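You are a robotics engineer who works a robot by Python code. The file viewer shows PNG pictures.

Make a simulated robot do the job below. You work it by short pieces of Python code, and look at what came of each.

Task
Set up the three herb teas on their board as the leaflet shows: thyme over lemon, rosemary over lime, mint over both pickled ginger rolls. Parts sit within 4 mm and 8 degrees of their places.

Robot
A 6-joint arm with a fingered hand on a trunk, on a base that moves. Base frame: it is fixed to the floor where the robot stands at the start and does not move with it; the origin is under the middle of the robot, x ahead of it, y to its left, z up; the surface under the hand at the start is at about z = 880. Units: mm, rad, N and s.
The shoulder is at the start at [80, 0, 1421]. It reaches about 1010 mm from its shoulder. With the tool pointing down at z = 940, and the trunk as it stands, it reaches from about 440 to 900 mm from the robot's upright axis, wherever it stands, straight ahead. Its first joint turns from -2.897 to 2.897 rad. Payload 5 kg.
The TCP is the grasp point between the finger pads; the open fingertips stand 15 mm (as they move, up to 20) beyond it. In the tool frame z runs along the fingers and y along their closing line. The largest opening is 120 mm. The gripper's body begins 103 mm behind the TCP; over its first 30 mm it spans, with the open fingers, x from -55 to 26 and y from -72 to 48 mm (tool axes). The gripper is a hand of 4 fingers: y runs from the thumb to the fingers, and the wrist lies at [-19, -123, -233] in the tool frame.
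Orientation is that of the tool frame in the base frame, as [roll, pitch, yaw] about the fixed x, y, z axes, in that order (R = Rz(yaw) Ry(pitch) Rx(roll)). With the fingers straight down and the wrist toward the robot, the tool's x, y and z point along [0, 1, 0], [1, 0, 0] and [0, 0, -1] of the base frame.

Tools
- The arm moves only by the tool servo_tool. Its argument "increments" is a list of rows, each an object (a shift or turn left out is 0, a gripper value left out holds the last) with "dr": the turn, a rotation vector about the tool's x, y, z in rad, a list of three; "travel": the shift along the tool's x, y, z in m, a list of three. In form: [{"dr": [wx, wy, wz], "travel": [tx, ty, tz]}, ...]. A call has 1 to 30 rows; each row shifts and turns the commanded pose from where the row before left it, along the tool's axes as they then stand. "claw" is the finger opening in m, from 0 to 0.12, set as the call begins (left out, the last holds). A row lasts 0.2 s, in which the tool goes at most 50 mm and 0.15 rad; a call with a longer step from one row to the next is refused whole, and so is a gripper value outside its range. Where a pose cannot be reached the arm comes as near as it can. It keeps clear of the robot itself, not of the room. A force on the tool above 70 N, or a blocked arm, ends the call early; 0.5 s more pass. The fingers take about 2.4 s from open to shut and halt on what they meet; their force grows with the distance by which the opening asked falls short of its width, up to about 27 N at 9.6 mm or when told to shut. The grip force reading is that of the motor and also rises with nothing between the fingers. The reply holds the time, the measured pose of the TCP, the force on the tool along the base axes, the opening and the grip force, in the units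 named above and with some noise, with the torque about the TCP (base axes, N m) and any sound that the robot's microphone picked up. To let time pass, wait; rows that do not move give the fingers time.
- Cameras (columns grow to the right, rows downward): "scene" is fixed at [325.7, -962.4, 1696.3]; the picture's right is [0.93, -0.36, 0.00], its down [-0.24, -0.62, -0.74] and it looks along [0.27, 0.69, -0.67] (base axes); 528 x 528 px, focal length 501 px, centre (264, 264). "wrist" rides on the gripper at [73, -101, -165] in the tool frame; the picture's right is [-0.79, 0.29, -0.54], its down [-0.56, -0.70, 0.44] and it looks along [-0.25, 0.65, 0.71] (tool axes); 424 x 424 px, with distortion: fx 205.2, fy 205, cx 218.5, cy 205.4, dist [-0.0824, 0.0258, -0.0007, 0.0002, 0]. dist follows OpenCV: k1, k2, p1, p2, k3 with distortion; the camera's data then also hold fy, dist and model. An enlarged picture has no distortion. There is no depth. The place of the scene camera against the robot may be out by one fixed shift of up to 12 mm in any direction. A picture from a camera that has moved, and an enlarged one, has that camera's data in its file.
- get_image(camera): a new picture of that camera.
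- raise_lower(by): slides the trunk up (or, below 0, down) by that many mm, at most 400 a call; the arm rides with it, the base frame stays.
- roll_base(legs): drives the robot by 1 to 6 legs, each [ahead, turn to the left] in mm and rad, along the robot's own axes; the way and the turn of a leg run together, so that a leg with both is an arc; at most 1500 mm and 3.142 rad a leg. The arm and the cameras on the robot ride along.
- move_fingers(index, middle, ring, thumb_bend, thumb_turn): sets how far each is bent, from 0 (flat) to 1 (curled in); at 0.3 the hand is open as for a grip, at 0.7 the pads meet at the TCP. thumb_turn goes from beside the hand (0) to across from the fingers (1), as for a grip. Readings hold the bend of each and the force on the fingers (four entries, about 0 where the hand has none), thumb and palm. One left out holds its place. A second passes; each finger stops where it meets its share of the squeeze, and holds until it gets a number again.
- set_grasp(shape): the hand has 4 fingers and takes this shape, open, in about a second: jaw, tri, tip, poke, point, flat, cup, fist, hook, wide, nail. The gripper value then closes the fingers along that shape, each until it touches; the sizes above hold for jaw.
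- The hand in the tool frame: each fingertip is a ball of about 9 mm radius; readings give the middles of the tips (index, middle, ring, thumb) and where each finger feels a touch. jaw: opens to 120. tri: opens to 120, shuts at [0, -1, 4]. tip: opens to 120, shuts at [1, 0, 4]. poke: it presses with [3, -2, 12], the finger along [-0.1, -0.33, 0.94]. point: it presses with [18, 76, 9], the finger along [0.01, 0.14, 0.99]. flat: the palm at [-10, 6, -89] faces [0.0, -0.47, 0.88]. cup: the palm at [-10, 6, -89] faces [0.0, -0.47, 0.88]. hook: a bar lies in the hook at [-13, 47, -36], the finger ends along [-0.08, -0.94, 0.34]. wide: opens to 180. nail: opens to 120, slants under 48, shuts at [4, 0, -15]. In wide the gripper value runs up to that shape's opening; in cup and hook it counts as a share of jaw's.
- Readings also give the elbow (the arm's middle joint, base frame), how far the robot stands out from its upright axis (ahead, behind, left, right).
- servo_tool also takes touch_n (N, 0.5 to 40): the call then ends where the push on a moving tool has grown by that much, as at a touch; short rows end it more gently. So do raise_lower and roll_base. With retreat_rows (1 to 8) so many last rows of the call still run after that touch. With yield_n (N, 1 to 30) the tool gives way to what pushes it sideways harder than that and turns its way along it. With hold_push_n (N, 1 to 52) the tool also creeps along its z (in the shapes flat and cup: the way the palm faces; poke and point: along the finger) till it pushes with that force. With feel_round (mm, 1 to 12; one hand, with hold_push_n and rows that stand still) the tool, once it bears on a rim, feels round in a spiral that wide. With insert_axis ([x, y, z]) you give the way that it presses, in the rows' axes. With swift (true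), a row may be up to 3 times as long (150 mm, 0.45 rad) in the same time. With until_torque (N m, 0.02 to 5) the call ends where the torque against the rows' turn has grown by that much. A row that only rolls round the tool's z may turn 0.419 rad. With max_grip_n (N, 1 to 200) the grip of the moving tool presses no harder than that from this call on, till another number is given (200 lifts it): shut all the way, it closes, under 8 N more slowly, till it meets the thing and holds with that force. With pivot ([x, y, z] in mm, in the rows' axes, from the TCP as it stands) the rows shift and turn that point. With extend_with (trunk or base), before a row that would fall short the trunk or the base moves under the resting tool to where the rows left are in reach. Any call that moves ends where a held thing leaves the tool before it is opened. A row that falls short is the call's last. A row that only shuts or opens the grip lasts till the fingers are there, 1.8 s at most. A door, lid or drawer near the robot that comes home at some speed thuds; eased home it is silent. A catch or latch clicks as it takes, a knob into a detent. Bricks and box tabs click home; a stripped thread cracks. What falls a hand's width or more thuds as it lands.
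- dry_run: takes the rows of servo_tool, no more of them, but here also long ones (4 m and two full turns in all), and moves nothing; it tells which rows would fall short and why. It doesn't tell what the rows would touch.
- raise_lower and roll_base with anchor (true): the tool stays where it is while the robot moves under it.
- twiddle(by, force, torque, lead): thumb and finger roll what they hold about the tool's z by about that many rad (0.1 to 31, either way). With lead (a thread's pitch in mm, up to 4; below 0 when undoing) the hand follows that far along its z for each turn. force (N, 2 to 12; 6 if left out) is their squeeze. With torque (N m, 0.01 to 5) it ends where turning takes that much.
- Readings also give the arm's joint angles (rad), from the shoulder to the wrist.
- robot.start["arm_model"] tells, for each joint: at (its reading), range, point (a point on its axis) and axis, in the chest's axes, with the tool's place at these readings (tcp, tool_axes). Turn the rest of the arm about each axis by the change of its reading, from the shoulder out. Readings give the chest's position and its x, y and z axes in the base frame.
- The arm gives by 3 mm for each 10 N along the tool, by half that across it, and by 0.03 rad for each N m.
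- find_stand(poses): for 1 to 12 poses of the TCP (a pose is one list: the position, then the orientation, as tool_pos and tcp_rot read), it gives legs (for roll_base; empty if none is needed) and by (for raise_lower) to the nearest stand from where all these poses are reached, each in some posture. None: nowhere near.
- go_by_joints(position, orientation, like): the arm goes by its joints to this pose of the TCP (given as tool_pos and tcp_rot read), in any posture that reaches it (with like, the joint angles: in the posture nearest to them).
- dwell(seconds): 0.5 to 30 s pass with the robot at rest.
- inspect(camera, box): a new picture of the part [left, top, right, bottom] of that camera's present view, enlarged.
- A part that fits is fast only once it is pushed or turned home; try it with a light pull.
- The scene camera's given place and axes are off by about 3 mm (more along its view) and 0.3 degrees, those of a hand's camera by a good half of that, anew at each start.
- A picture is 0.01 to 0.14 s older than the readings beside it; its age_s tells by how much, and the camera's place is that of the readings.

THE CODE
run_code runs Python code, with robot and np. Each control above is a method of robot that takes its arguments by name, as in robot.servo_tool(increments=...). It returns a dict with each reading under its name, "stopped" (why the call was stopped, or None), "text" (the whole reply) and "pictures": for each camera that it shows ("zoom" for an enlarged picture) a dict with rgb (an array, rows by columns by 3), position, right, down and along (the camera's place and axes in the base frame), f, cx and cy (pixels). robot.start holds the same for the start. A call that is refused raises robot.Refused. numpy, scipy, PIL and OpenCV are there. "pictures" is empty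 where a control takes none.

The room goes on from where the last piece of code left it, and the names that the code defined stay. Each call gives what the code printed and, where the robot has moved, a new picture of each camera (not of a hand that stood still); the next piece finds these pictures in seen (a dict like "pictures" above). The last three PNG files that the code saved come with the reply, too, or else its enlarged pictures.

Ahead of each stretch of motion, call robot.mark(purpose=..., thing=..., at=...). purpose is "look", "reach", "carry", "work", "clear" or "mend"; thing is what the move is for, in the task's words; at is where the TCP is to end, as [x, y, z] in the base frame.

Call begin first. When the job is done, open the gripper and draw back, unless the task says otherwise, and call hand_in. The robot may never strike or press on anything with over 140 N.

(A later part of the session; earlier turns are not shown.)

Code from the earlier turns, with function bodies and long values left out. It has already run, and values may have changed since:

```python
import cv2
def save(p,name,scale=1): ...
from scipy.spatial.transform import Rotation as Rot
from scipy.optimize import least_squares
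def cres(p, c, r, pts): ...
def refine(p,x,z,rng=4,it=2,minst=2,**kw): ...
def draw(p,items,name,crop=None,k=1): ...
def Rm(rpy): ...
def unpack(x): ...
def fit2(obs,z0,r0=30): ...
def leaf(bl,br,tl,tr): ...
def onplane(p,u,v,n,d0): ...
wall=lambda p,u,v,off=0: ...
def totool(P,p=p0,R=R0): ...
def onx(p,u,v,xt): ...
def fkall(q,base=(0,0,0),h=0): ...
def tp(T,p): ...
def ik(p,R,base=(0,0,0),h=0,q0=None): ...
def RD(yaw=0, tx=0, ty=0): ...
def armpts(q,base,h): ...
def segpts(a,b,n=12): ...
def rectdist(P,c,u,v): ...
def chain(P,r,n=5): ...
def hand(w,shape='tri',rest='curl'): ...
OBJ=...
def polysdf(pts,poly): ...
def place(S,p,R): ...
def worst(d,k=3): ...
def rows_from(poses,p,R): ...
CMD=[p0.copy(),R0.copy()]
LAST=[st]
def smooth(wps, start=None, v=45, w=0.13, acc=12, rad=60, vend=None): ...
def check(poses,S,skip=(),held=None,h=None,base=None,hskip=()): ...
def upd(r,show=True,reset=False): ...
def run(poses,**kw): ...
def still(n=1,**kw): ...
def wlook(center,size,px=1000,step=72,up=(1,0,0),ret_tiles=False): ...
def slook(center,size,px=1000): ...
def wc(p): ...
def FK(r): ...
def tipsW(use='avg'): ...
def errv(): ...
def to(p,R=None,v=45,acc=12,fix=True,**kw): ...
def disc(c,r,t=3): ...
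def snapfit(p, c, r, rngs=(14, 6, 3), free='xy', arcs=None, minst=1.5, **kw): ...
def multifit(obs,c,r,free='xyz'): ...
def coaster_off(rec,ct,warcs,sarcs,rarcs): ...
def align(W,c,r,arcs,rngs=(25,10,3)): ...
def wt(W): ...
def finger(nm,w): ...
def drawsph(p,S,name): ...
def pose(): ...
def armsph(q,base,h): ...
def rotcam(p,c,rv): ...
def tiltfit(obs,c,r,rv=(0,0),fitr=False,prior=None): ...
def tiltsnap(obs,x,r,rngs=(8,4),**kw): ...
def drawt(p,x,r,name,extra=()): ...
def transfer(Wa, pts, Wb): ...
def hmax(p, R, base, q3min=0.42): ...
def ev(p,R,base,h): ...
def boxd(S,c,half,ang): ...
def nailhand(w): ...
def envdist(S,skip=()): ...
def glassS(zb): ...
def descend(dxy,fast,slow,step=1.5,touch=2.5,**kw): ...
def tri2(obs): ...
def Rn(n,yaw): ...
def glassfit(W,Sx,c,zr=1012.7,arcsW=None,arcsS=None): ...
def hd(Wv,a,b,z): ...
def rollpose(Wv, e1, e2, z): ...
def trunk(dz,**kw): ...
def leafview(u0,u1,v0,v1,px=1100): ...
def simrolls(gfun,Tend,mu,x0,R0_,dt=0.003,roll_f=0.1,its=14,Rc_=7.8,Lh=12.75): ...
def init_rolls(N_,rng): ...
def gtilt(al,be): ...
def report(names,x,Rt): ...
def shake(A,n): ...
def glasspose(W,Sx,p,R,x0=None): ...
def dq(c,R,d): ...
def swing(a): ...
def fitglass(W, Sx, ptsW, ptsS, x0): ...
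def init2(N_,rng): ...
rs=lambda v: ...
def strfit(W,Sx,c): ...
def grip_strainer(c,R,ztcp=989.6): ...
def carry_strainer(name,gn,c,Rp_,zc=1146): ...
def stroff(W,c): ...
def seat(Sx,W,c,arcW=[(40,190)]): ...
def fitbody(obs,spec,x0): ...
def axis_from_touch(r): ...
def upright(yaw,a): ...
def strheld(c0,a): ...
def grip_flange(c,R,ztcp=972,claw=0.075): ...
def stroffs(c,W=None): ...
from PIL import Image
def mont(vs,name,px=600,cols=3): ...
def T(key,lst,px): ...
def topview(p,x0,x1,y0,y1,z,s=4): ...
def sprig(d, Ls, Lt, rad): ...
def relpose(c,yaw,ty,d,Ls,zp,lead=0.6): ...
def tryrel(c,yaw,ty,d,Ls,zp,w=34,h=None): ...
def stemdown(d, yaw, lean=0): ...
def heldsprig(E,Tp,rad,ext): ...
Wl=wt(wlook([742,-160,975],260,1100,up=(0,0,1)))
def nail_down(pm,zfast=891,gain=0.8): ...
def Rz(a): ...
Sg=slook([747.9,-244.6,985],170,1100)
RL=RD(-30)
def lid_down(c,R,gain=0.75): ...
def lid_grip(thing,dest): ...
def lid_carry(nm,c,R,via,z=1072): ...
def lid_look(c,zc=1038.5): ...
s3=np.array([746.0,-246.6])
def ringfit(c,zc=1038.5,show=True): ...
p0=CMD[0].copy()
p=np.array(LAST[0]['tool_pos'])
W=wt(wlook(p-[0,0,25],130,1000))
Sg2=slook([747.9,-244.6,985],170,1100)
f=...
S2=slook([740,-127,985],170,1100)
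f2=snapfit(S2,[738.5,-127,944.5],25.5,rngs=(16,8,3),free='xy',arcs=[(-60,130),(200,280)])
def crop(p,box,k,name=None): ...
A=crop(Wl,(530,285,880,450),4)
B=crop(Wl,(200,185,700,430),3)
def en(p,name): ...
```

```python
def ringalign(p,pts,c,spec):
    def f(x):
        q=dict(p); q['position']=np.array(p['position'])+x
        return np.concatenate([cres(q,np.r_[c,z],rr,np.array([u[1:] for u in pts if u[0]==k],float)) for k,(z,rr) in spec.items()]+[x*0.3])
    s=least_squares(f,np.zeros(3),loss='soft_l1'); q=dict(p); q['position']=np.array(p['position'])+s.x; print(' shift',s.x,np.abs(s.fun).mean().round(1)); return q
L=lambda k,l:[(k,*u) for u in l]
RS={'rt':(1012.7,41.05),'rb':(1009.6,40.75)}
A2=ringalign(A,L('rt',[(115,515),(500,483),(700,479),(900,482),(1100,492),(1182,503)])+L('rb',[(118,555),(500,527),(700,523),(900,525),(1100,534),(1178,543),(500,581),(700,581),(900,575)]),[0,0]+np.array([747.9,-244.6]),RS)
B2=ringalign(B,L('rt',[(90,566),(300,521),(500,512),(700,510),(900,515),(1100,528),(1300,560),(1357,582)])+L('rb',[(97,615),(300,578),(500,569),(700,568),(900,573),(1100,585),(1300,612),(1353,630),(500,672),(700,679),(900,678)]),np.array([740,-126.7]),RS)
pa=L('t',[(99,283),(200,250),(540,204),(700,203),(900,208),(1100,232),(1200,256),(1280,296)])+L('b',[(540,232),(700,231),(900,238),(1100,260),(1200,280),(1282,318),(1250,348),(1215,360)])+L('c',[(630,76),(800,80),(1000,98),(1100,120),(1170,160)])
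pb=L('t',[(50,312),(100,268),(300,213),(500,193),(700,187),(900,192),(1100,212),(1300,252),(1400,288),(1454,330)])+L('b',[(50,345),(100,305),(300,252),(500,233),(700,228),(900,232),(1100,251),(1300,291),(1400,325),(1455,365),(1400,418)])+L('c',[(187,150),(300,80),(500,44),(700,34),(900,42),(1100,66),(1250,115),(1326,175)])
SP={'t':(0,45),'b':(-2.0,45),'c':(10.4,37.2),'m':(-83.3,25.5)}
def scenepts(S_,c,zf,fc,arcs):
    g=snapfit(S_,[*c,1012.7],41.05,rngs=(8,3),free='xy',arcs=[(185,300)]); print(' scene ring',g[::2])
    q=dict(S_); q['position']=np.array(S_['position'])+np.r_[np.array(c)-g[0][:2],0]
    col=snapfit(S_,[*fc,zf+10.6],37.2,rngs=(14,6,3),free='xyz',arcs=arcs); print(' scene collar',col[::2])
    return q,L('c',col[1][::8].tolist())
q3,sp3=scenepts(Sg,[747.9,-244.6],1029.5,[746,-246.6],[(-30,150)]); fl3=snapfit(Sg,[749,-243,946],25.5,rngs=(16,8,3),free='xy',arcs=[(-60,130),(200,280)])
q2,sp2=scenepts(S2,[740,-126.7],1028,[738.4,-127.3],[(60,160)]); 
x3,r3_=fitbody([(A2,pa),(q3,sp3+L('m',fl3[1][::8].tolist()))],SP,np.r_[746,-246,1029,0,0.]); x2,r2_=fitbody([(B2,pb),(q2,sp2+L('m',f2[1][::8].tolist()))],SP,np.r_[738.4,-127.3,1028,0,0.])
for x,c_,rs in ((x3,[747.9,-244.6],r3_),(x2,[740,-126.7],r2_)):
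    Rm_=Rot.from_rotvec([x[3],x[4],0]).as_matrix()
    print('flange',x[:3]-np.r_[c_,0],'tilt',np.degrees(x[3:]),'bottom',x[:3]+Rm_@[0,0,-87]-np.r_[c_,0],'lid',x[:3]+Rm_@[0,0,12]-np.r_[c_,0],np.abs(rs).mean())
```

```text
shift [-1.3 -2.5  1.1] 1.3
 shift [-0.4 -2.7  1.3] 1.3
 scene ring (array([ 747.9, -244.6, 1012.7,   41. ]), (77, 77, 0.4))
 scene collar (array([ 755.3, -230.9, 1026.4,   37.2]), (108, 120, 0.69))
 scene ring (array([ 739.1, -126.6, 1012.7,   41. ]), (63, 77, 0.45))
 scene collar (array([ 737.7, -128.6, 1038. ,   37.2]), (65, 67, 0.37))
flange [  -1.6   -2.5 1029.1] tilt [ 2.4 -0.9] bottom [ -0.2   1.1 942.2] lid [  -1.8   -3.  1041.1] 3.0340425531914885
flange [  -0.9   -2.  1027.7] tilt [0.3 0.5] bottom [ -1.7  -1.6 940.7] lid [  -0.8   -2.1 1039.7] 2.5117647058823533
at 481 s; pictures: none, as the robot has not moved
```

```python
robot.mark(purpose='clear',thing='green lid',at=[747.0,-245.0,1095.0])
r=still(1,claw=0.036)
OBJ['L3']=['l',746.8,-245.8,1034.5]
def go_lid(c,R,thing):
    p=CMD[0].copy()
    ps=smooth([(p+[0,4,38],CMD[1]),([670,40 if p[1]<-60 else 90,1090],R),([c[0]+8,c[1]-15,990],R),([*c,950],R)],rad=30,v=46,acc=11)
    ok,cl=check(ps[1:],hand(36,'tri'))
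    if ok and cl>2:
        robot.mark(purpose='reach',thing=thing,at=[float(c[0]),float(c[1]),911.5])
        r=run(ps)
        W=wt(wlook([*c,900],130,1000)); f=snapfit(W,[*c,896.8],38.6,rngs=(14,6,3),free='xy',arcs=[(-10,150)]); print(f[::2])
        draw(W,[(f[0][:3],38.6),(f[0][:3]+[0,0,16.5],10.8)],'a.png'); return f[0][:2]
if r['opening']>30:
    lp=go_lid(np.array([575.3,235.0]),RL,'purple lid')
    Sx=ringfit(s3,1039)
```

```text
stop: None | pos [ 748.1 -244.9 1058.3] err [ 2.1 -0.   0.9] rot err [0.0, 0.0, 0.0] F [0.7, -0.6, 0.8] open 36.6 grip 0.1 h 31 t 482.5
   tips [[11.3, 27.0, 5.0], [-11.1, 26.8, 3.6], [-32.7, -7.9, -66.1], [-0.3, -27.5, 3.3]] ff [0.1, 0.0, 0.0, 0.0, 0.0, 0.0] {'mean force': [0.08, -0.06, 0.02], "joints allow a turn about the tool's z of": [1.047, -0.698]}
rows 16 ikerr 0.0 q3min 1.01 q5max 1.73 dq 0.17 [('L3', 15.0), ('lp', 26.2), ('I3', 33.0), ('I1', 38.2)]
stop: None | pos [573.3 234.6 950.3] err [-2.  -0.4  0.3] rot err [-0.0, 0.11, 0.05] F [-0.6, -0.7, 0.8] open 36.7 grip 0.0 h 31 t 486.4
   tips [[11.3, 27.0, 5.0], [-11.1, 26.8, 3.6], [-32.7, -7.9, -66.1], [-0.3, -27.5, 3.3]] ff [0.1, 0.0, 0.0, 0.1, 0.0, 0.0] {"joints allow a turn about the tool's z of": [0.873, -2.094]}
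(array([574.1, 236.6, 896.8,  38.6]), (100, 107, 0.53))
flange (array([ 745.4, -246.9, 1028.4,   45. ]), (90, 140, 0.78)) ring (array([ 747. , -246.1, 1011.6,   41. ]), (85, 87, 0.55)) lid (array([ 746.1, -244.8, 1042.5,   38.6]), (34, 50, 0.72))
at 486 s; pictures: scene, wrist, a.png, b.png
```

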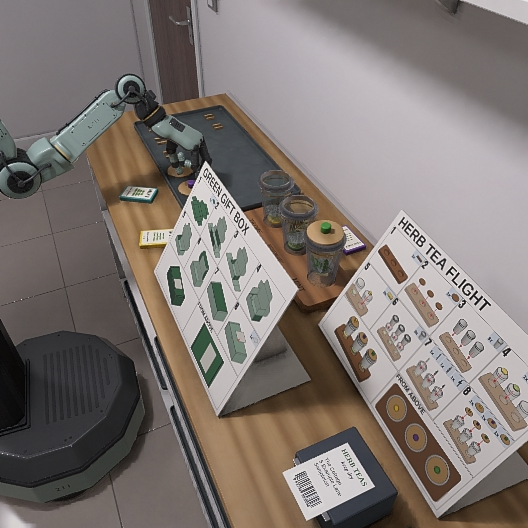

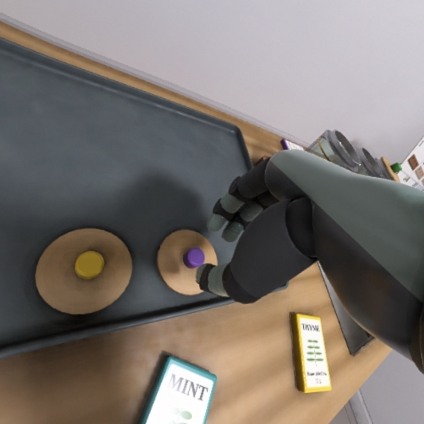

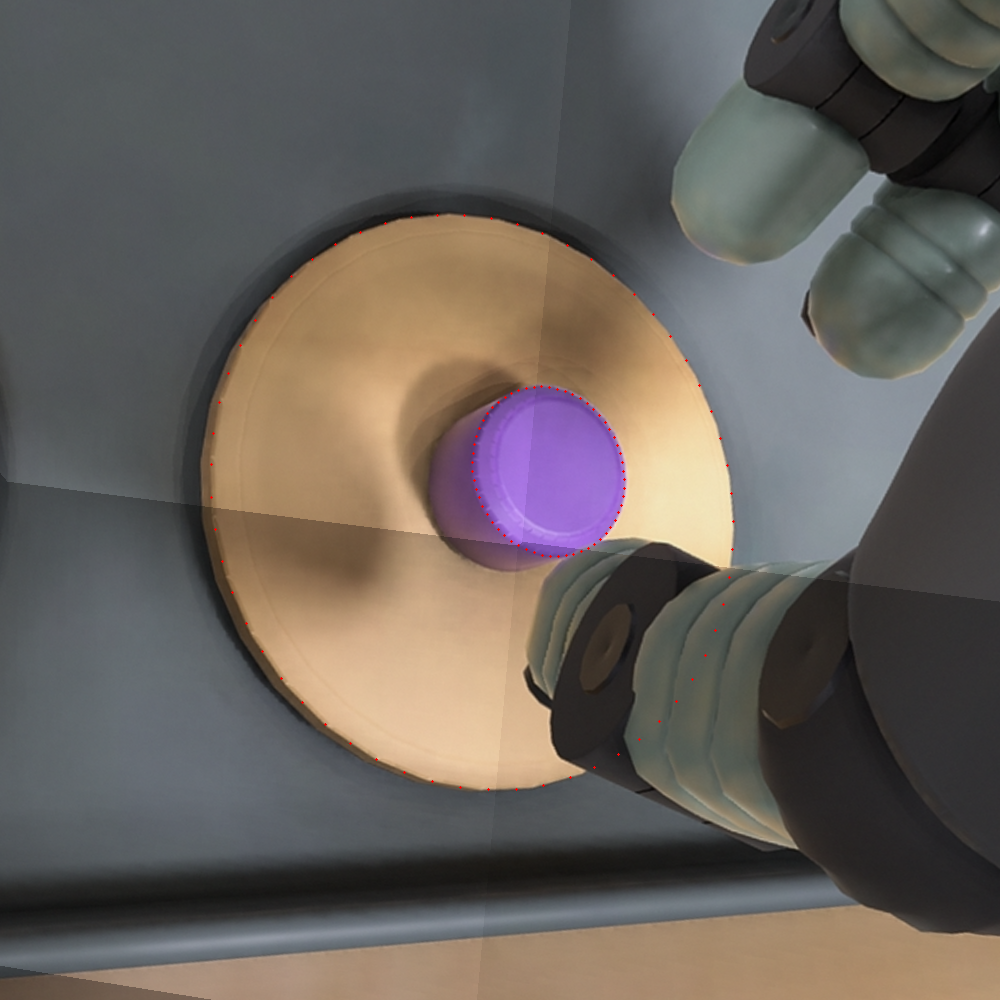

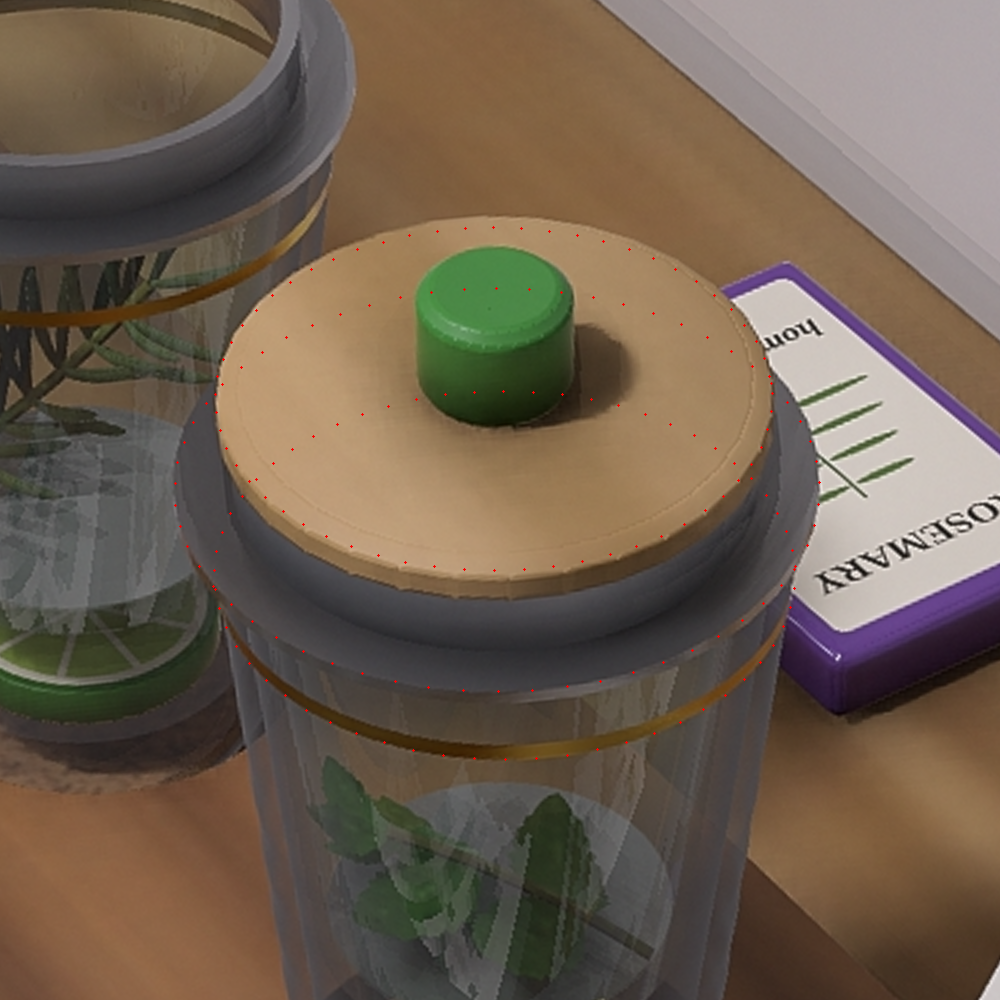

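```python
def lid_down(c,R,gain=0.7):
    aim=(np.r_[c,0]-R@[0,1.0,0])[:2]
    e=errv(); t=np.r_[aim-e[:2]*gain,920]
    r=run(smooth([(t,R)],v=14,acc=7,vend=4),claw=0.036)
    if r['stopped']: return r
    d=aim-np.array(r['tool_pos'])[:2]; print('d',d)
    r=descend(d*0.6 if np.abs(d).max()>1.2 else [0,0],r['tool_pos'][2]-914.5,6,step=1.5,touch=2.5)
    print('left',aim-np.array(r['tool_pos'])[:2]); return r
r=lid_down(lp,RL)
if 908<r['tool_pos'][2]<913:
    r,W,lt=lid_grip('purple lid',[740,-127])
```

```text
stop: None | pos [576.5 236.7 921. ] err [ 1.9 -0.6  1. ] rot err [0.1, 0.05, 0.05] F [0.2, -0.7, 0.3] open 36.7 grip 0.0 h 31 t 487.5
   tips [[11.3, 27.0, 5.0], [-11.1, 26.8, 3.6], [-32.7, -7.9, -66.1], [-0.3, -27.5, 3.3]] ff [0.1, 0.1, 0.0, 0.0, 0.0, 0.0] {"joints allow a turn about the tool's z of": [0.873, -2.269]}
d [-3.3  0.4]
stop: stopped in row 6: the force on the tool changed by as much as was asked; the commanded pose now lies on the row's line, as far along as the tool got | pos [571.8 237.5 911.3] err [0. 0. 0.] rot err [0.0, 0.0, 0.0] F [0.0, -0.7, -0.2] open 37.1 grip 0.0 h 30 t 489.2
   tips [[11.3, 27.0, 5.0], [-11.1, 26.8, 3.6], [-32.7, -7.9, -66.1], [-0.3, -27.5, 3.3]] ff [0.0, 0.0, 0.1, 0.1, 0.4, 0.1] {'touch': [None, None, None, [4.6, -32.2, 15.4]], "joints allow a turn about the tool's z of": [1.047, -2.269], 'stopped in row 6': "the force on the tool changed by as much as was asked; the commanded pose now lies on the row's line, as far along as the tool got"}
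left [ 1.4 -0.4]
stop: stopped in row 1: the held thing left the tool; the commanded pose is now the measured one | pos [572.  237.6 911.5] err [0. 0. 0.] rot err [0.0, 0.0, 0.0] F [-0.4, 0.3, 1.3] open 16.9 grip 6.1 h 31 t 490.7
   tips [[11.6, 17.0, 4.3], [-10.9, 16.6, 3.9], [-33.0, -7.6, -74.2], [0.3, -17.2, 1.9]] ff [2.3, 1.9, 0.0, 0.1, 3.6, 0.1] {'mean force': [0.06, -0.12, 0.59], 'touch': [[6.6, 10.7, 4.6], [-7.5, 9.6, 4.5], None, [1.5, -9.6, 3.0]], "joints allow a turn about the tool's z of": [1.047, -2.269], 'stopped in row 1': 'the held thing left the tool; the commanded pose is now the measured one'}
stop: None | pos [572.9 237.  942.2] err [ 0.9 -0.6 -1.3] rot err [0.0, 0.0, -0.0] F [-0.6, 0.9, -0.1] open 17.7 grip 6.0 h 31 t 491.9
   tips [[11.6, 17.0, 4.3], [-10.9, 16.6, 3.9], [-32.4, -4.8, -78.1], [0.3, -17.2, 1.9]] ff [2.1, 2.2, 0.0, 0.1, 4.4, 0.1] {'touch': [[8.2, 11.1, 4.8], [-6.9, 9.7, 4.2], None, [1.5, -8.8, 2.7]], "joints allow a turn about the tool's z of": [0.873, -2.094]}
lid in tool [ 1.1 -0.6 13.5] (61, 100, 0.77)
at 492 s; pictures: scene, wrist, a.png
```

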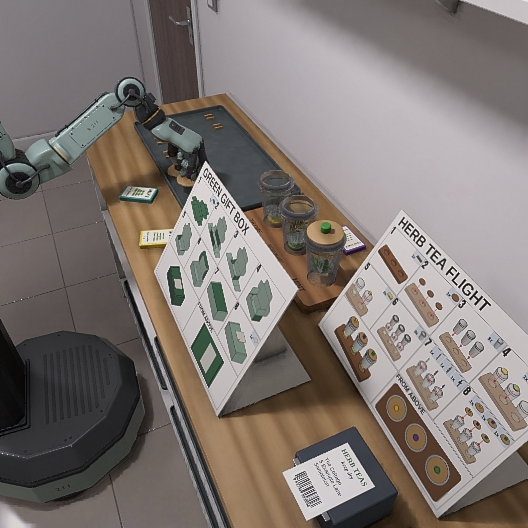

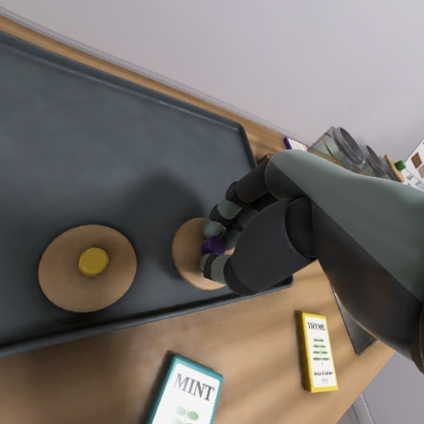

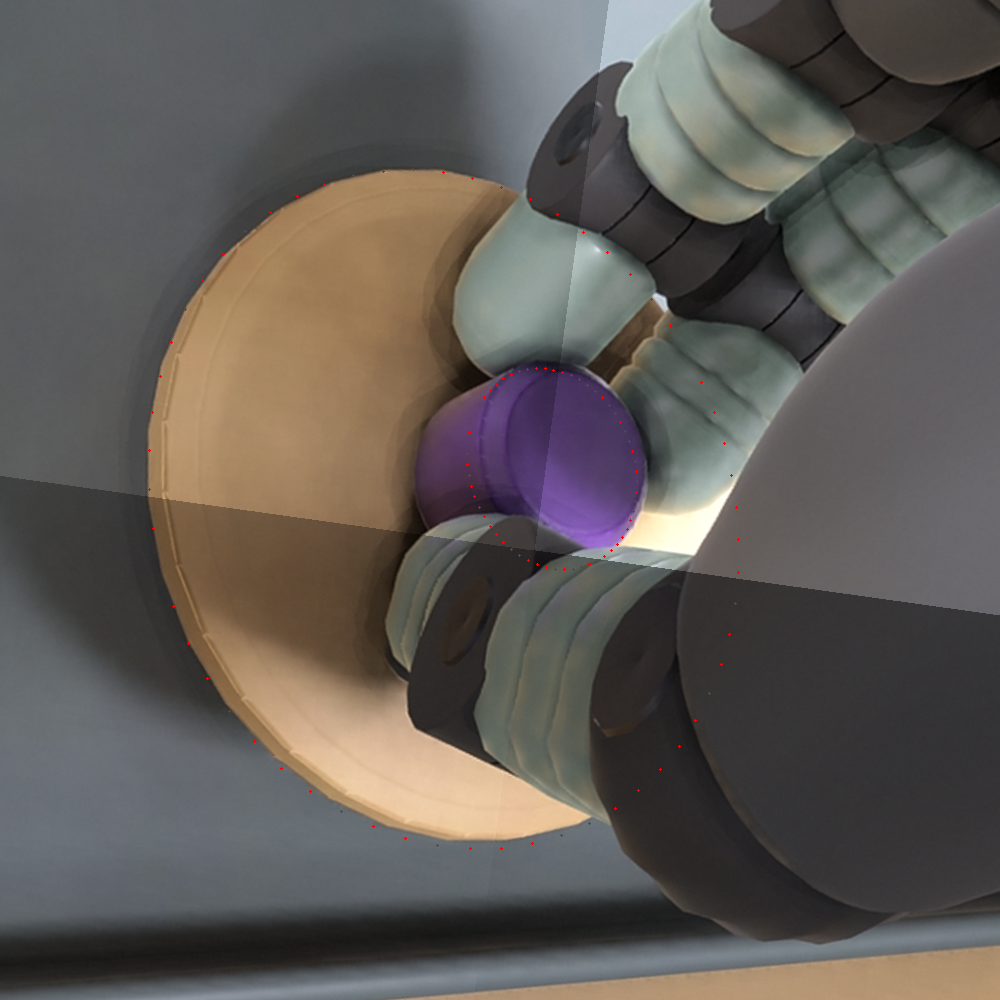

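```python
s2=np.array([738.6,-127.6]); LT=np.array([0.0,1.5,15.5])
r=lid_carry('lp',s2+[0,-1],RL,[(590,215,1010),(675,70,1092)],z=1070)
if r is not None: W,Sx=lid_look(s2,1038.5)
```

```text
rows 15 ikerr 0.0 q3min 1.37 q5max 1.75 dq 0.11 [('held-I2', 8.8), ('held-G2', 20.6), ('I2', 21.5), ('held-I1', 27.8)]
stop: None | pos [ 738.3 -128.4 1069.6] err [ 1.  -0.6 -0.4] rot err [0.15, 0.15, 0.05] F [-0.2, 0.1, -0.5] open 17.1 grip 5.7 h 31 t 495.2
   tips [[11.6, 17.0, 4.3], [-11.3, 15.1, 4.0], [-32.4, -4.8, -78.1], [1.3, -17.7, 3.0]] ff [2.6, 2.0, 0.0, 0.0, 4.0, 0.0] {'touch': [[8.8, 11.3, 3.9], [-6.4, 8.7, 4.2], None, [2.2, -8.8, 2.9]], "joints allow a turn about the tool's z of": [1.396, -1.222]}
lid [ 739.6 -129.1 1054.1]
at 495 s; pictures: scene, wrist, a.png, b.png
```

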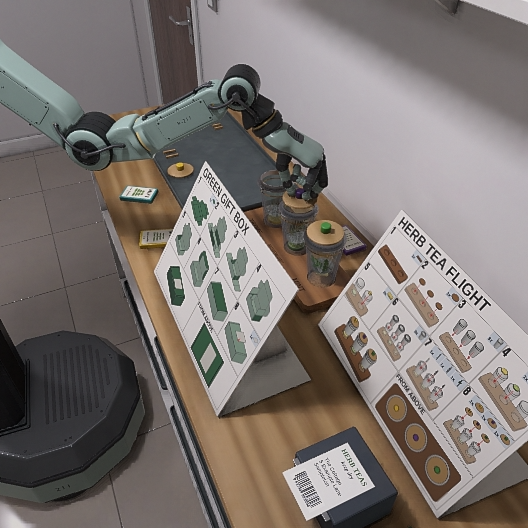

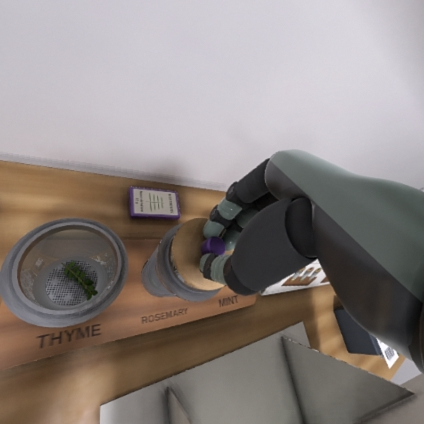

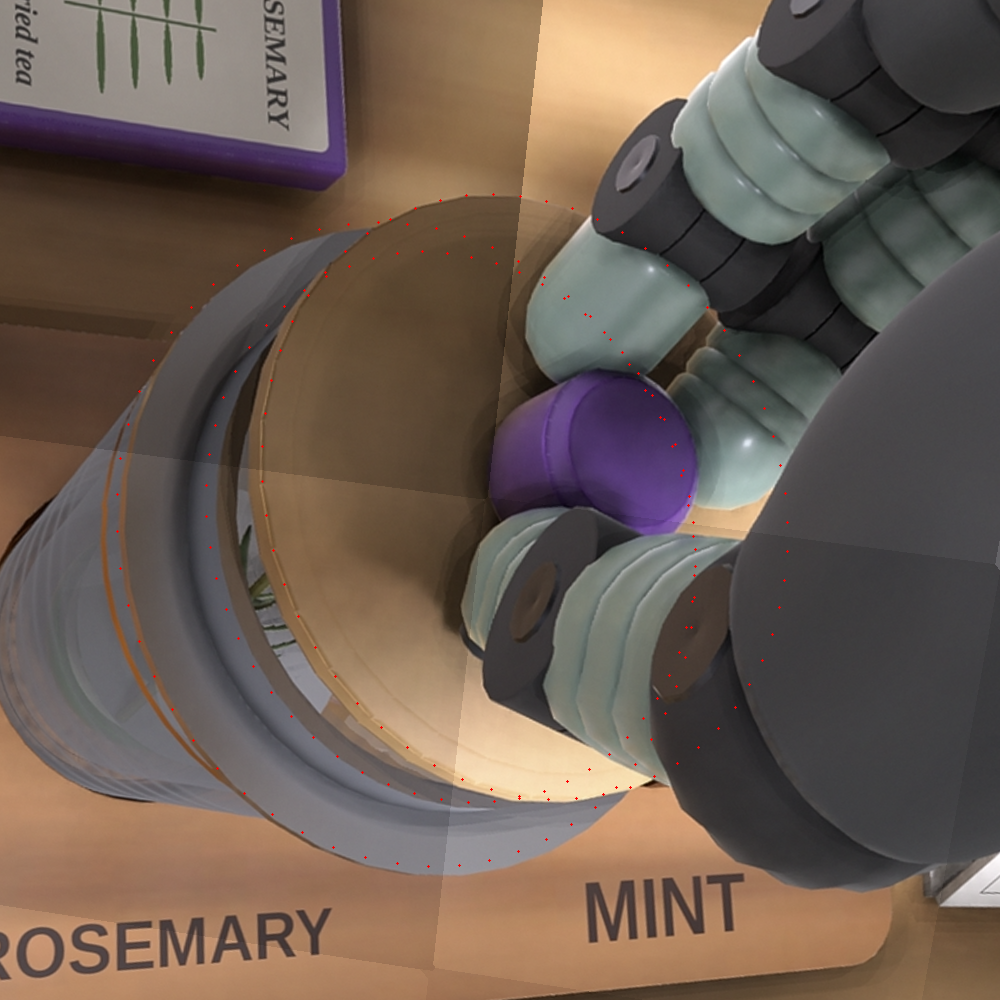

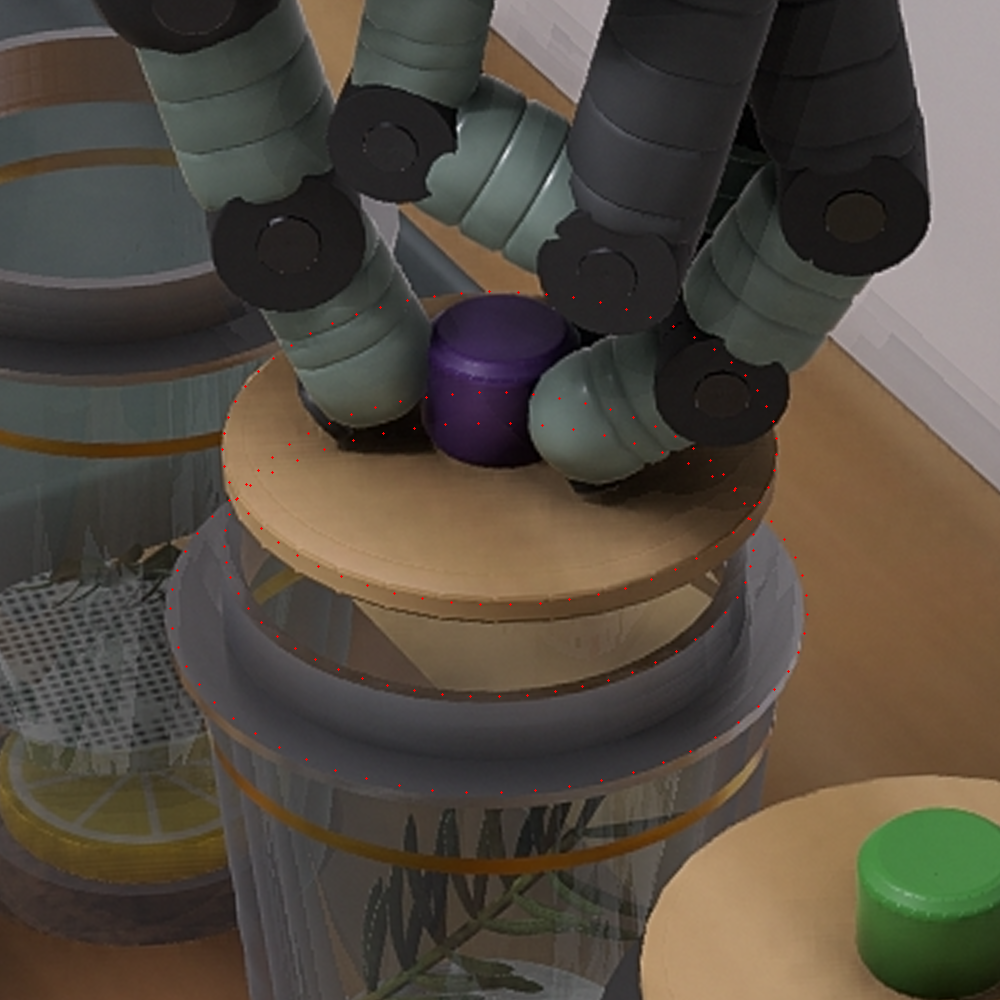

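```python
Wth=wt(wlook([731,-11,975],130,900)); save(Wth,'c.png')
r=descend([-0.5,1.0],6,12,step=1.5,touch=1.5)
W,Sx=lid_look(s2,1038.5); ringfit(np.array([739.5,-127.2]),1038.3,show=False)
```

```text
stop: stopped in row 9: the force on the tool changed by as much as was asked; the commanded pose now lies on the row's line, as far along as the tool got | pos [ 737.8 -127.1 1055.5] err [0. 0. 0.] rot err [0.0, 0.0, 0.0] F [-0.2, -0.6, 0.0] open 16.9 grip 6.1 h 30 t 497.5
   tips [[11.6, 17.0, 4.3], [-11.3, 15.1, 4.0], [-32.4, -4.8, -78.1], [1.3, -17.7, 3.0]] ff [2.9, 2.0, 0.0, 0.0, 4.2, 0.1] {'touch': [[8.4, 11.1, 5.0], [-5.9, 8.8, 3.7], None, [1.7, -8.7, 2.6]], "joints allow a turn about the tool's z of": [1.396, -1.222], 'stopped in row 9': "the force on the tool changed by as much as was asked; the commanded pose now lies on the row's line, as far along as the tool got"}
lid [ 739.1 -127.8 1040. ]
flange (array([ 736.8, -130.4, 1027.7,   45. ]), (107, 140, 0.56)) ring (array([ 738.5, -128.5, 1011.6,   41. ]), (84, 87, 0.65)) lid (array([ 738.4, -127.4, 1041.8,   38.6]), (38, 50, 0.55))
at 498 s; pictures: scene, wrist, c.png, a.png, b.png
```

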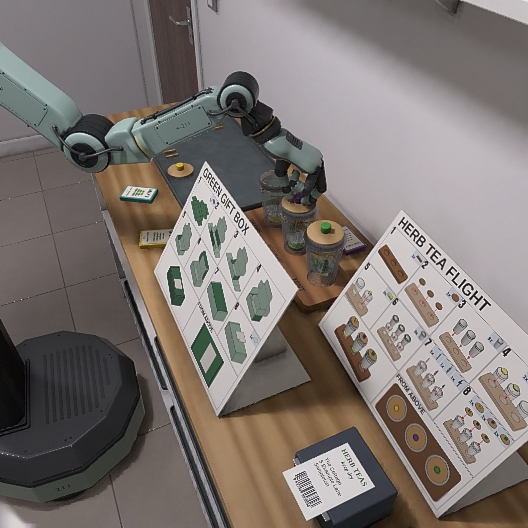

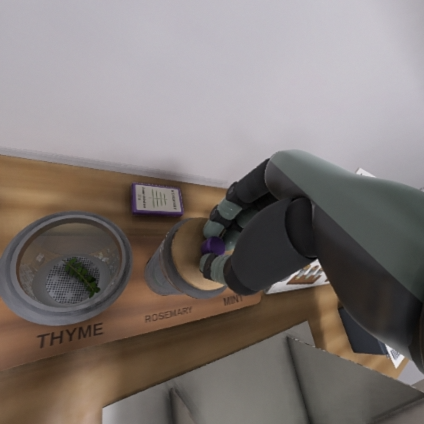

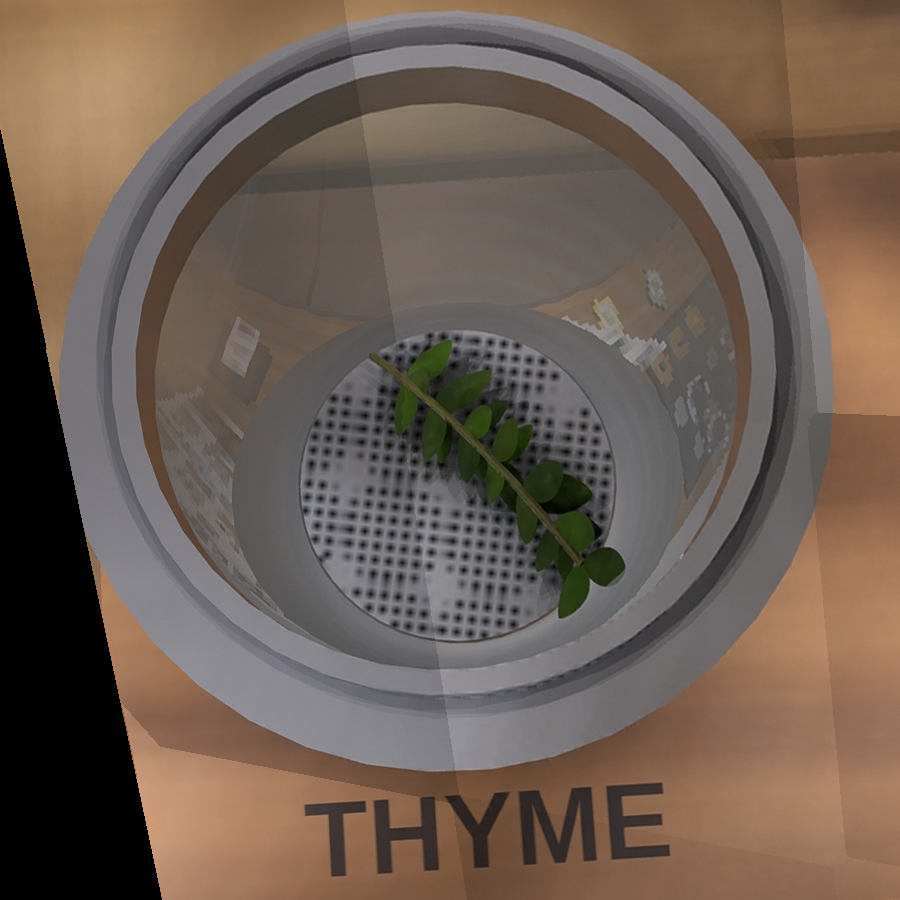

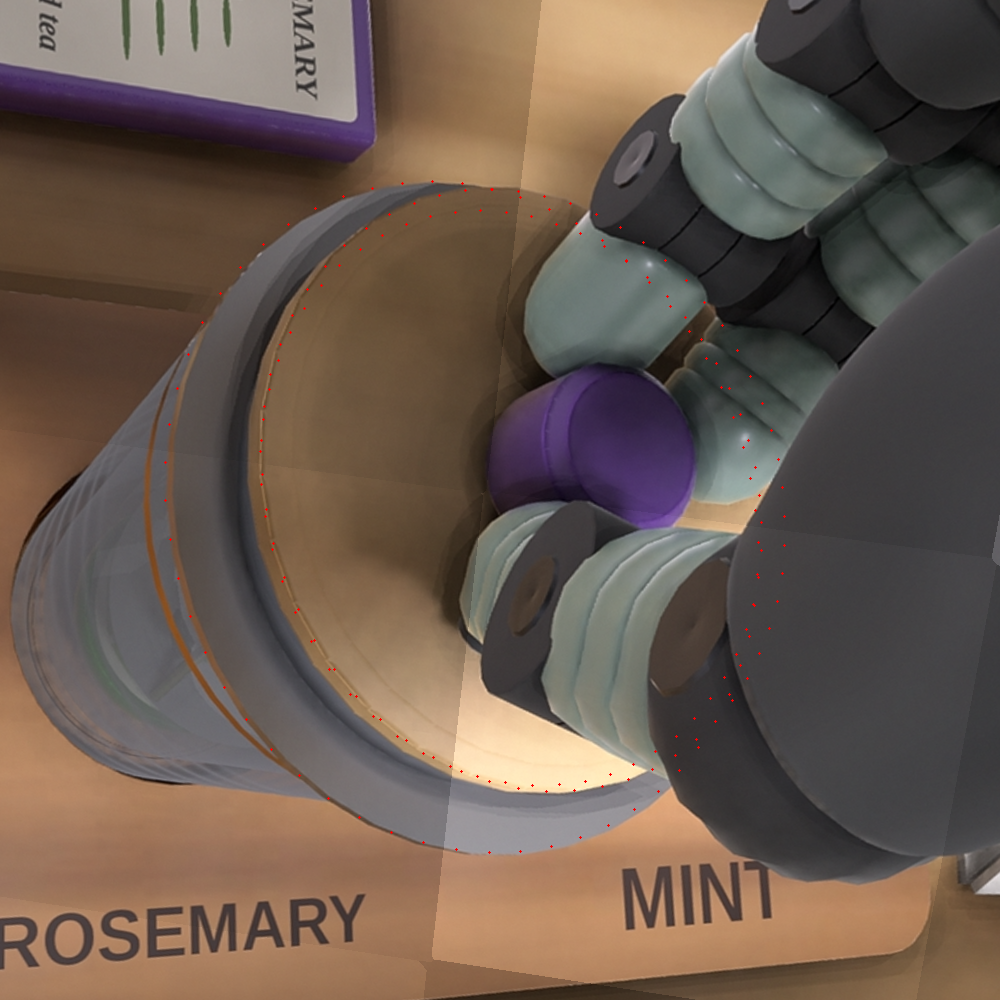

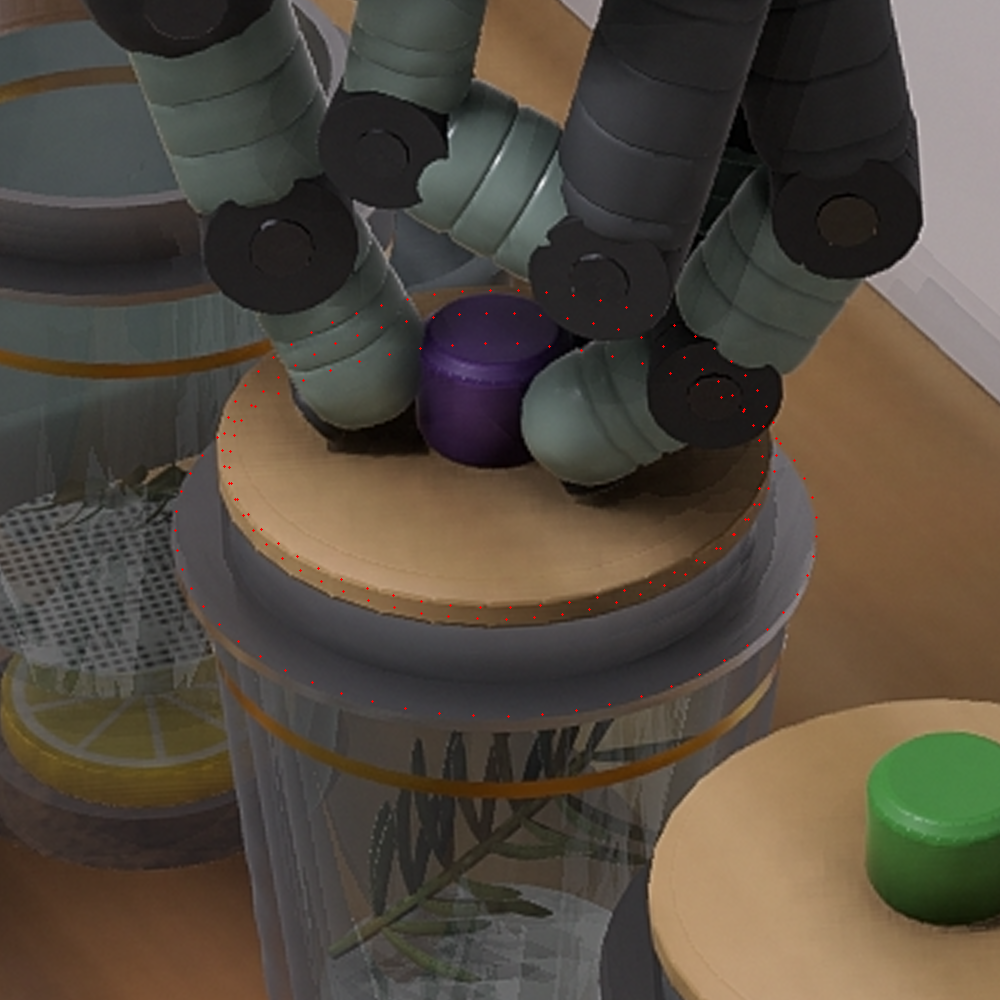

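```python
p0=CMD[0].copy()
r=run([(p0+[0.7,0.2,-0.1],CMD[1]),(p0+[1.3,0.4,-0.2],CMD[1])])
W,Sx=lid_look(np.array([740.6,-127.6]),1038.5); ringfit(np.array([739.5,-127.2]),1038.3,show=False);
```

```text
stop: None | pos [ 738.4 -126.9 1056.1] err [-0.7 -0.2  0.8] rot err [0.0, 0.0, 0.0] F [0.3, 0.2, -0.1] open 16.9 grip 5.7 h 31 t 498.0
   tips [[11.6, 17.0, 4.3], [-11.3, 15.1, 4.0], [-32.4, -4.8, -78.1], [1.3, -17.7, 3.0]] ff [2.9, 2.1, 0.0, 0.0, 4.1, 0.0] {'touch': [[7.8, 10.6, 4.8], [-6.2, 9.5, 4.7], None, [1.6, -9.5, 2.8]], "joints allow a turn about the tool's z of": [1.396, -1.222]}
lid [ 739.7 -127.6 1040.6]
flange (array([ 737.2, -130.1, 1027.7,   45. ]), (107, 140, 0.52)) ring (array([ 738.8, -128.3, 1011.6,   41. ]), (84, 87, 0.58)) lid (array([ 738.9, -127.1, 1041.8,   38.6]), (40, 50, 0.58))
at 498 s; pictures: scene, wrist, a.png, b.png
```

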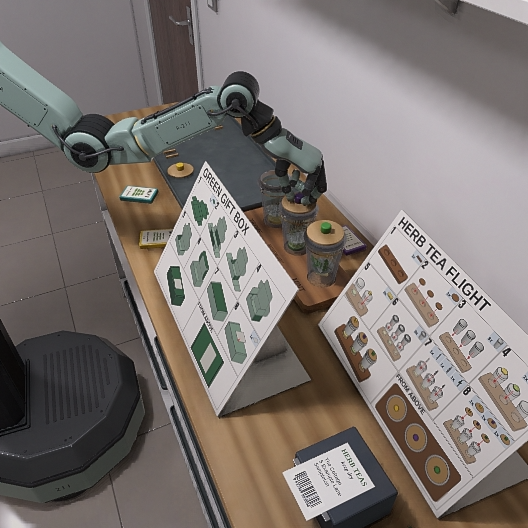

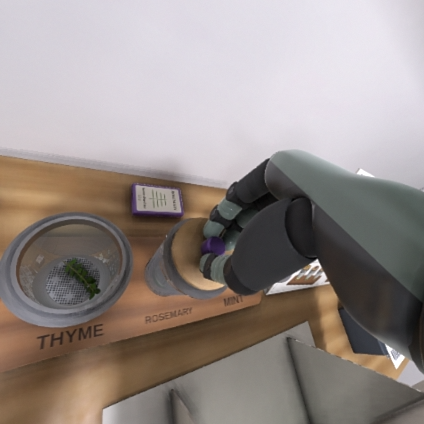

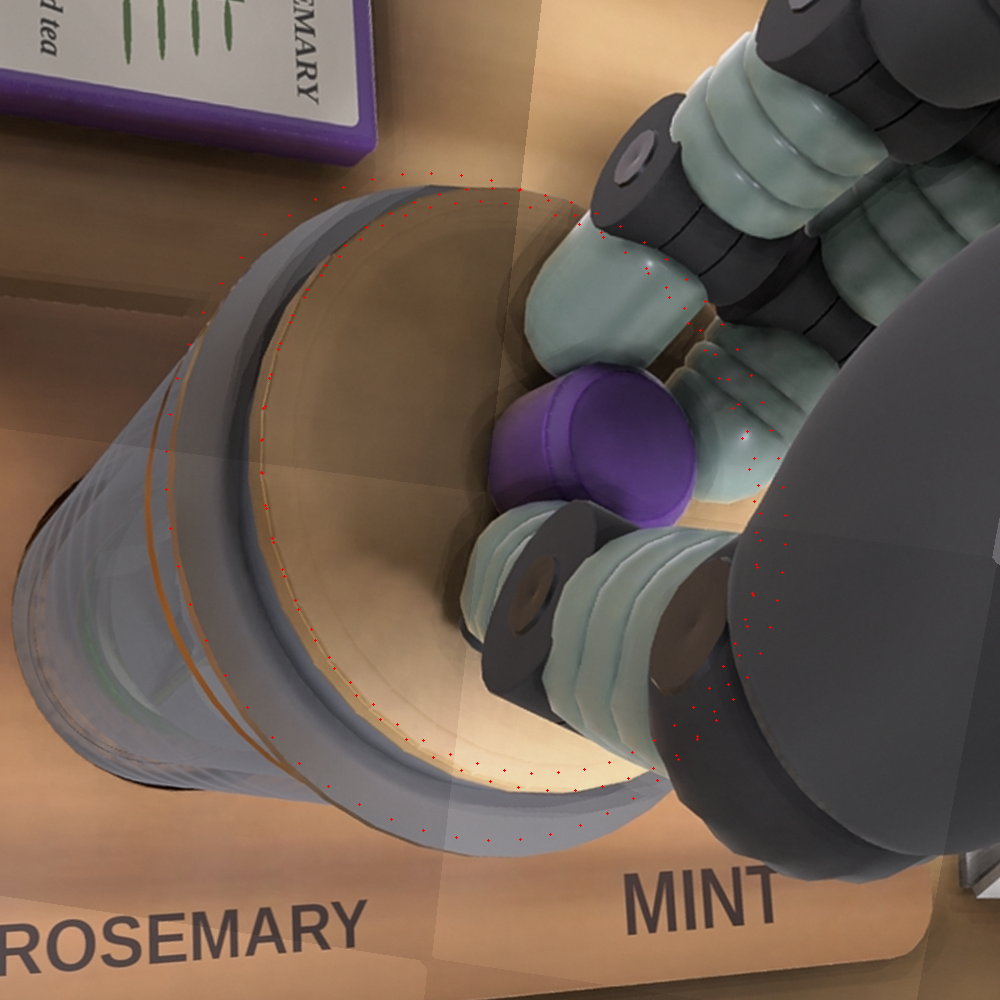

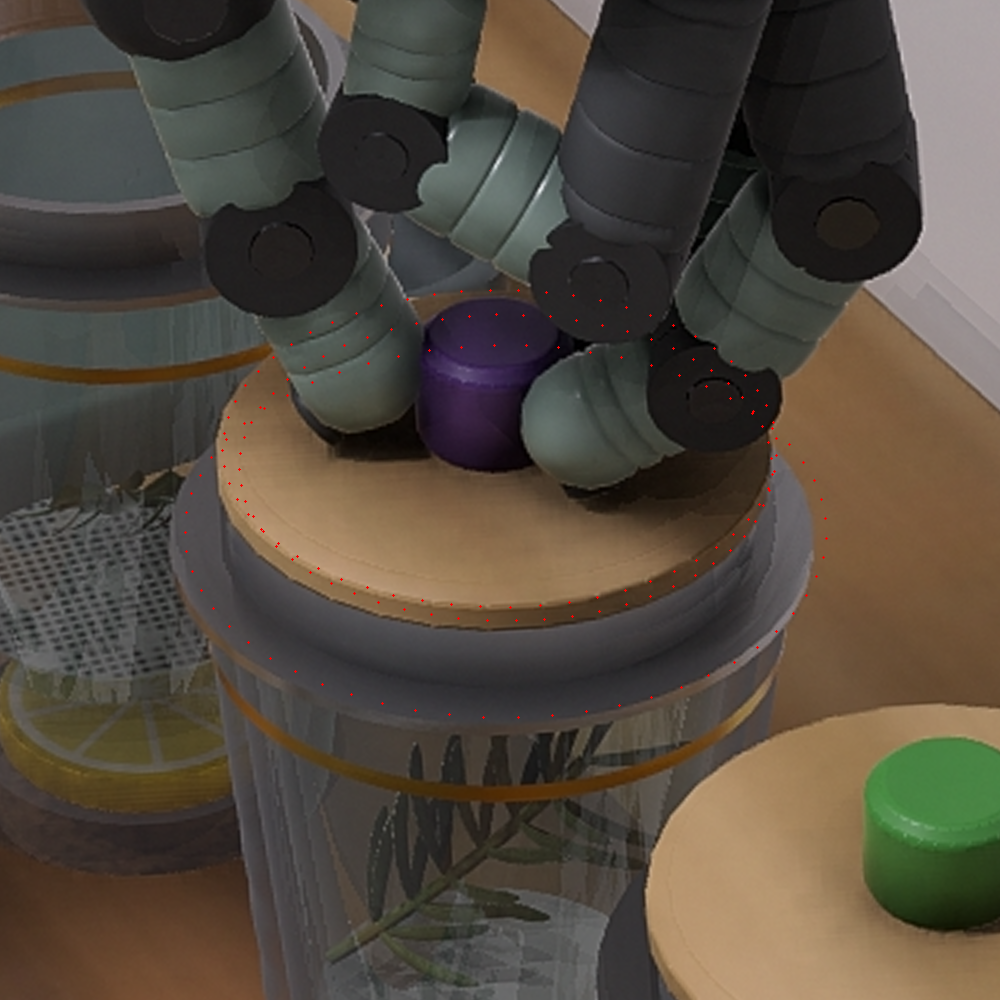

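```python
robot.mark(purpose='clear',thing='purple lid',at=[738.0,-123.0,1094.0])
r=still(1,claw=0.036)
OBJ['L2']=['l',738.8,-127.6,1033.0]
if r['opening']>30:
    ly=go_lid(np.array([567.6,340.5]),RL,'yellow lid')
    Sx=ringfit(np.array([739.5,-127.2]),1038.3)
```

```text
stop: None | pos [ 739.6 -127.2 1055. ] err [ 0.5 -0.5 -0.3] rot err [0.0, 0.0, 0.0] F [-0.6, 0.0, 0.4] open 39.5 grip 2.3 h 31 t 499.7
   tips [[11.2, 26.4, 4.8], [-10.7, 27.1, 2.8], [-33.3, -8.0, -65.7], [-0.1, -31.5, 3.6]] ff [0.2, 0.0, 0.0, 0.1, 0.8, 0.0] {'mean force': [-0.21, 0.08, 0.88], 'touch': [None, None, None, [3.4, -35.5, 15.6]], "joints allow a turn about the tool's z of": [1.396, -1.222]}
rows 16 ikerr 0.0 q3min 1.38 q5max 1.74 dq 0.13 [('L2', 14.5), ('ly', 25.7), ('I2', 31.0), ('I1', 40.0)]
stop: stopped in row 2: the held thing left the tool; the commanded pose is now the measured one | pos [ 739.  -126.1 1059.3] err [0. 0. 0.] rot err [0.0, 0.0, 0.0] F [-0.2, -0.5, -0.2] open 36.2 grip 0.1 h 30 t 500.6
   tips [[11.4, 26.0, 4.1], [-12.1, 26.8, 3.9], [-33.3, -8.0, -65.7], [-0.2, -28.7, 4.5]] ff [0.1, 0.1, 0.0, 0.0, 0.0, 0.1] {"joints allow a turn about the tool's z of": [1.396, -1.222], 'stopped in row 2': 'the held thing left the tool; the commanded pose is now the measured one'}
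Traceback (most recent call last):
  File "code258", line 5, in <module>
    ly=go_lid(np.array([567.6,340.5]),RL,'yellow lid')
  File "code253", line 11, in go_lid
    W=wt(wlook([*c,900],130,1000)); f=snapfit(W,[*c,896.8],38.6,rngs=(14,6,3),free='xy',arcs=[(-10,150)]); print(f[::2])
         ~~~~~^^^^^^^^^^^^^^^^^^^
  File "code20", line 12, in wlook
    uv=proj(w,pts); lo=np.clip(uv.min(0)-3,0,424).astype(int); hi=np.clip(uv.max(0)+3,0,424).astype(int)
                               ~~~~~~^^^
ValueError: zero-size array to reduction operation minimum which has no identity
at 501 s; pictures: scene, wrist
```

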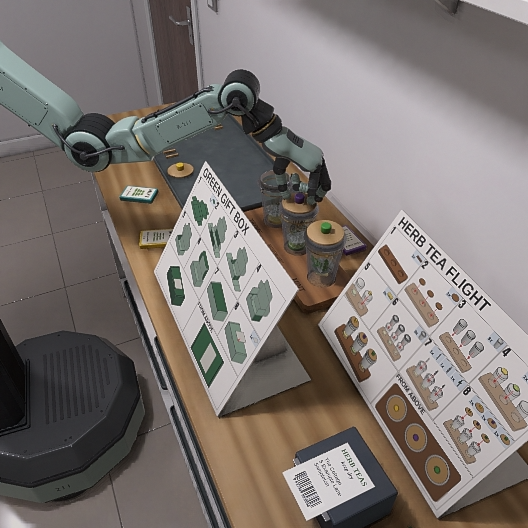

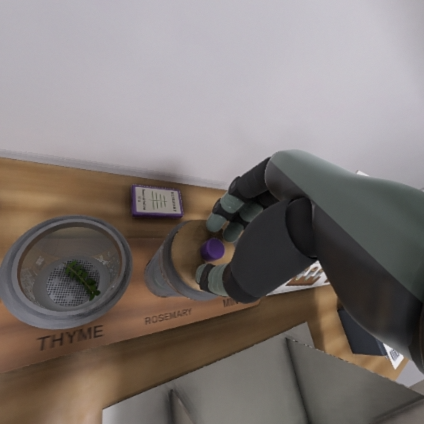

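```python
ly=go_lid(np.array([567.6,340.5]),RL,'yellow lid')
Sx=ringfit(np.array([739.5,-127.2]),1038.3)
```

```text
rows 16 ikerr 0.0 q3min 1.39 q5max 1.74 dq 0.13 [('L2', 17.3), ('ly', 25.7), ('I2', 34.9), ('I1', 40.6)]
stop: None | pos [567.4 340.4 950.4] err [-0.2 -0.1  0.4] rot err [0.1, 0.05, 0.05] F [-0.4, -0.3, -0.3] open 36.2 grip 0.0 h 30 t 504.6
   tips [[10.8, 26.5, 3.8], [-12.1, 26.8, 3.9], [-33.3, -8.0, -65.7], [-0.2, -28.7, 4.5]] ff [0.1, 0.1, 0.0, 0.0, 0.1, 0.1] {"joints allow a turn about the tool's z of": [0.698, -2.269]}
(array([568.5, 341.5, 896.8,  38.6]), (91, 107, 0.53))
flange (array([ 737.5, -130.4, 1027.7,   45. ]), (105, 140, 0.51)) ring (array([ 738.9, -128.5, 1011.6,   41. ]), (84, 87, 0.55)) lid (array([ 739.4, -127.8, 1041.8,   38.6]), (40, 50, 0.62))
at 505 s; pictures: scene, wrist, a.png, b.png
```

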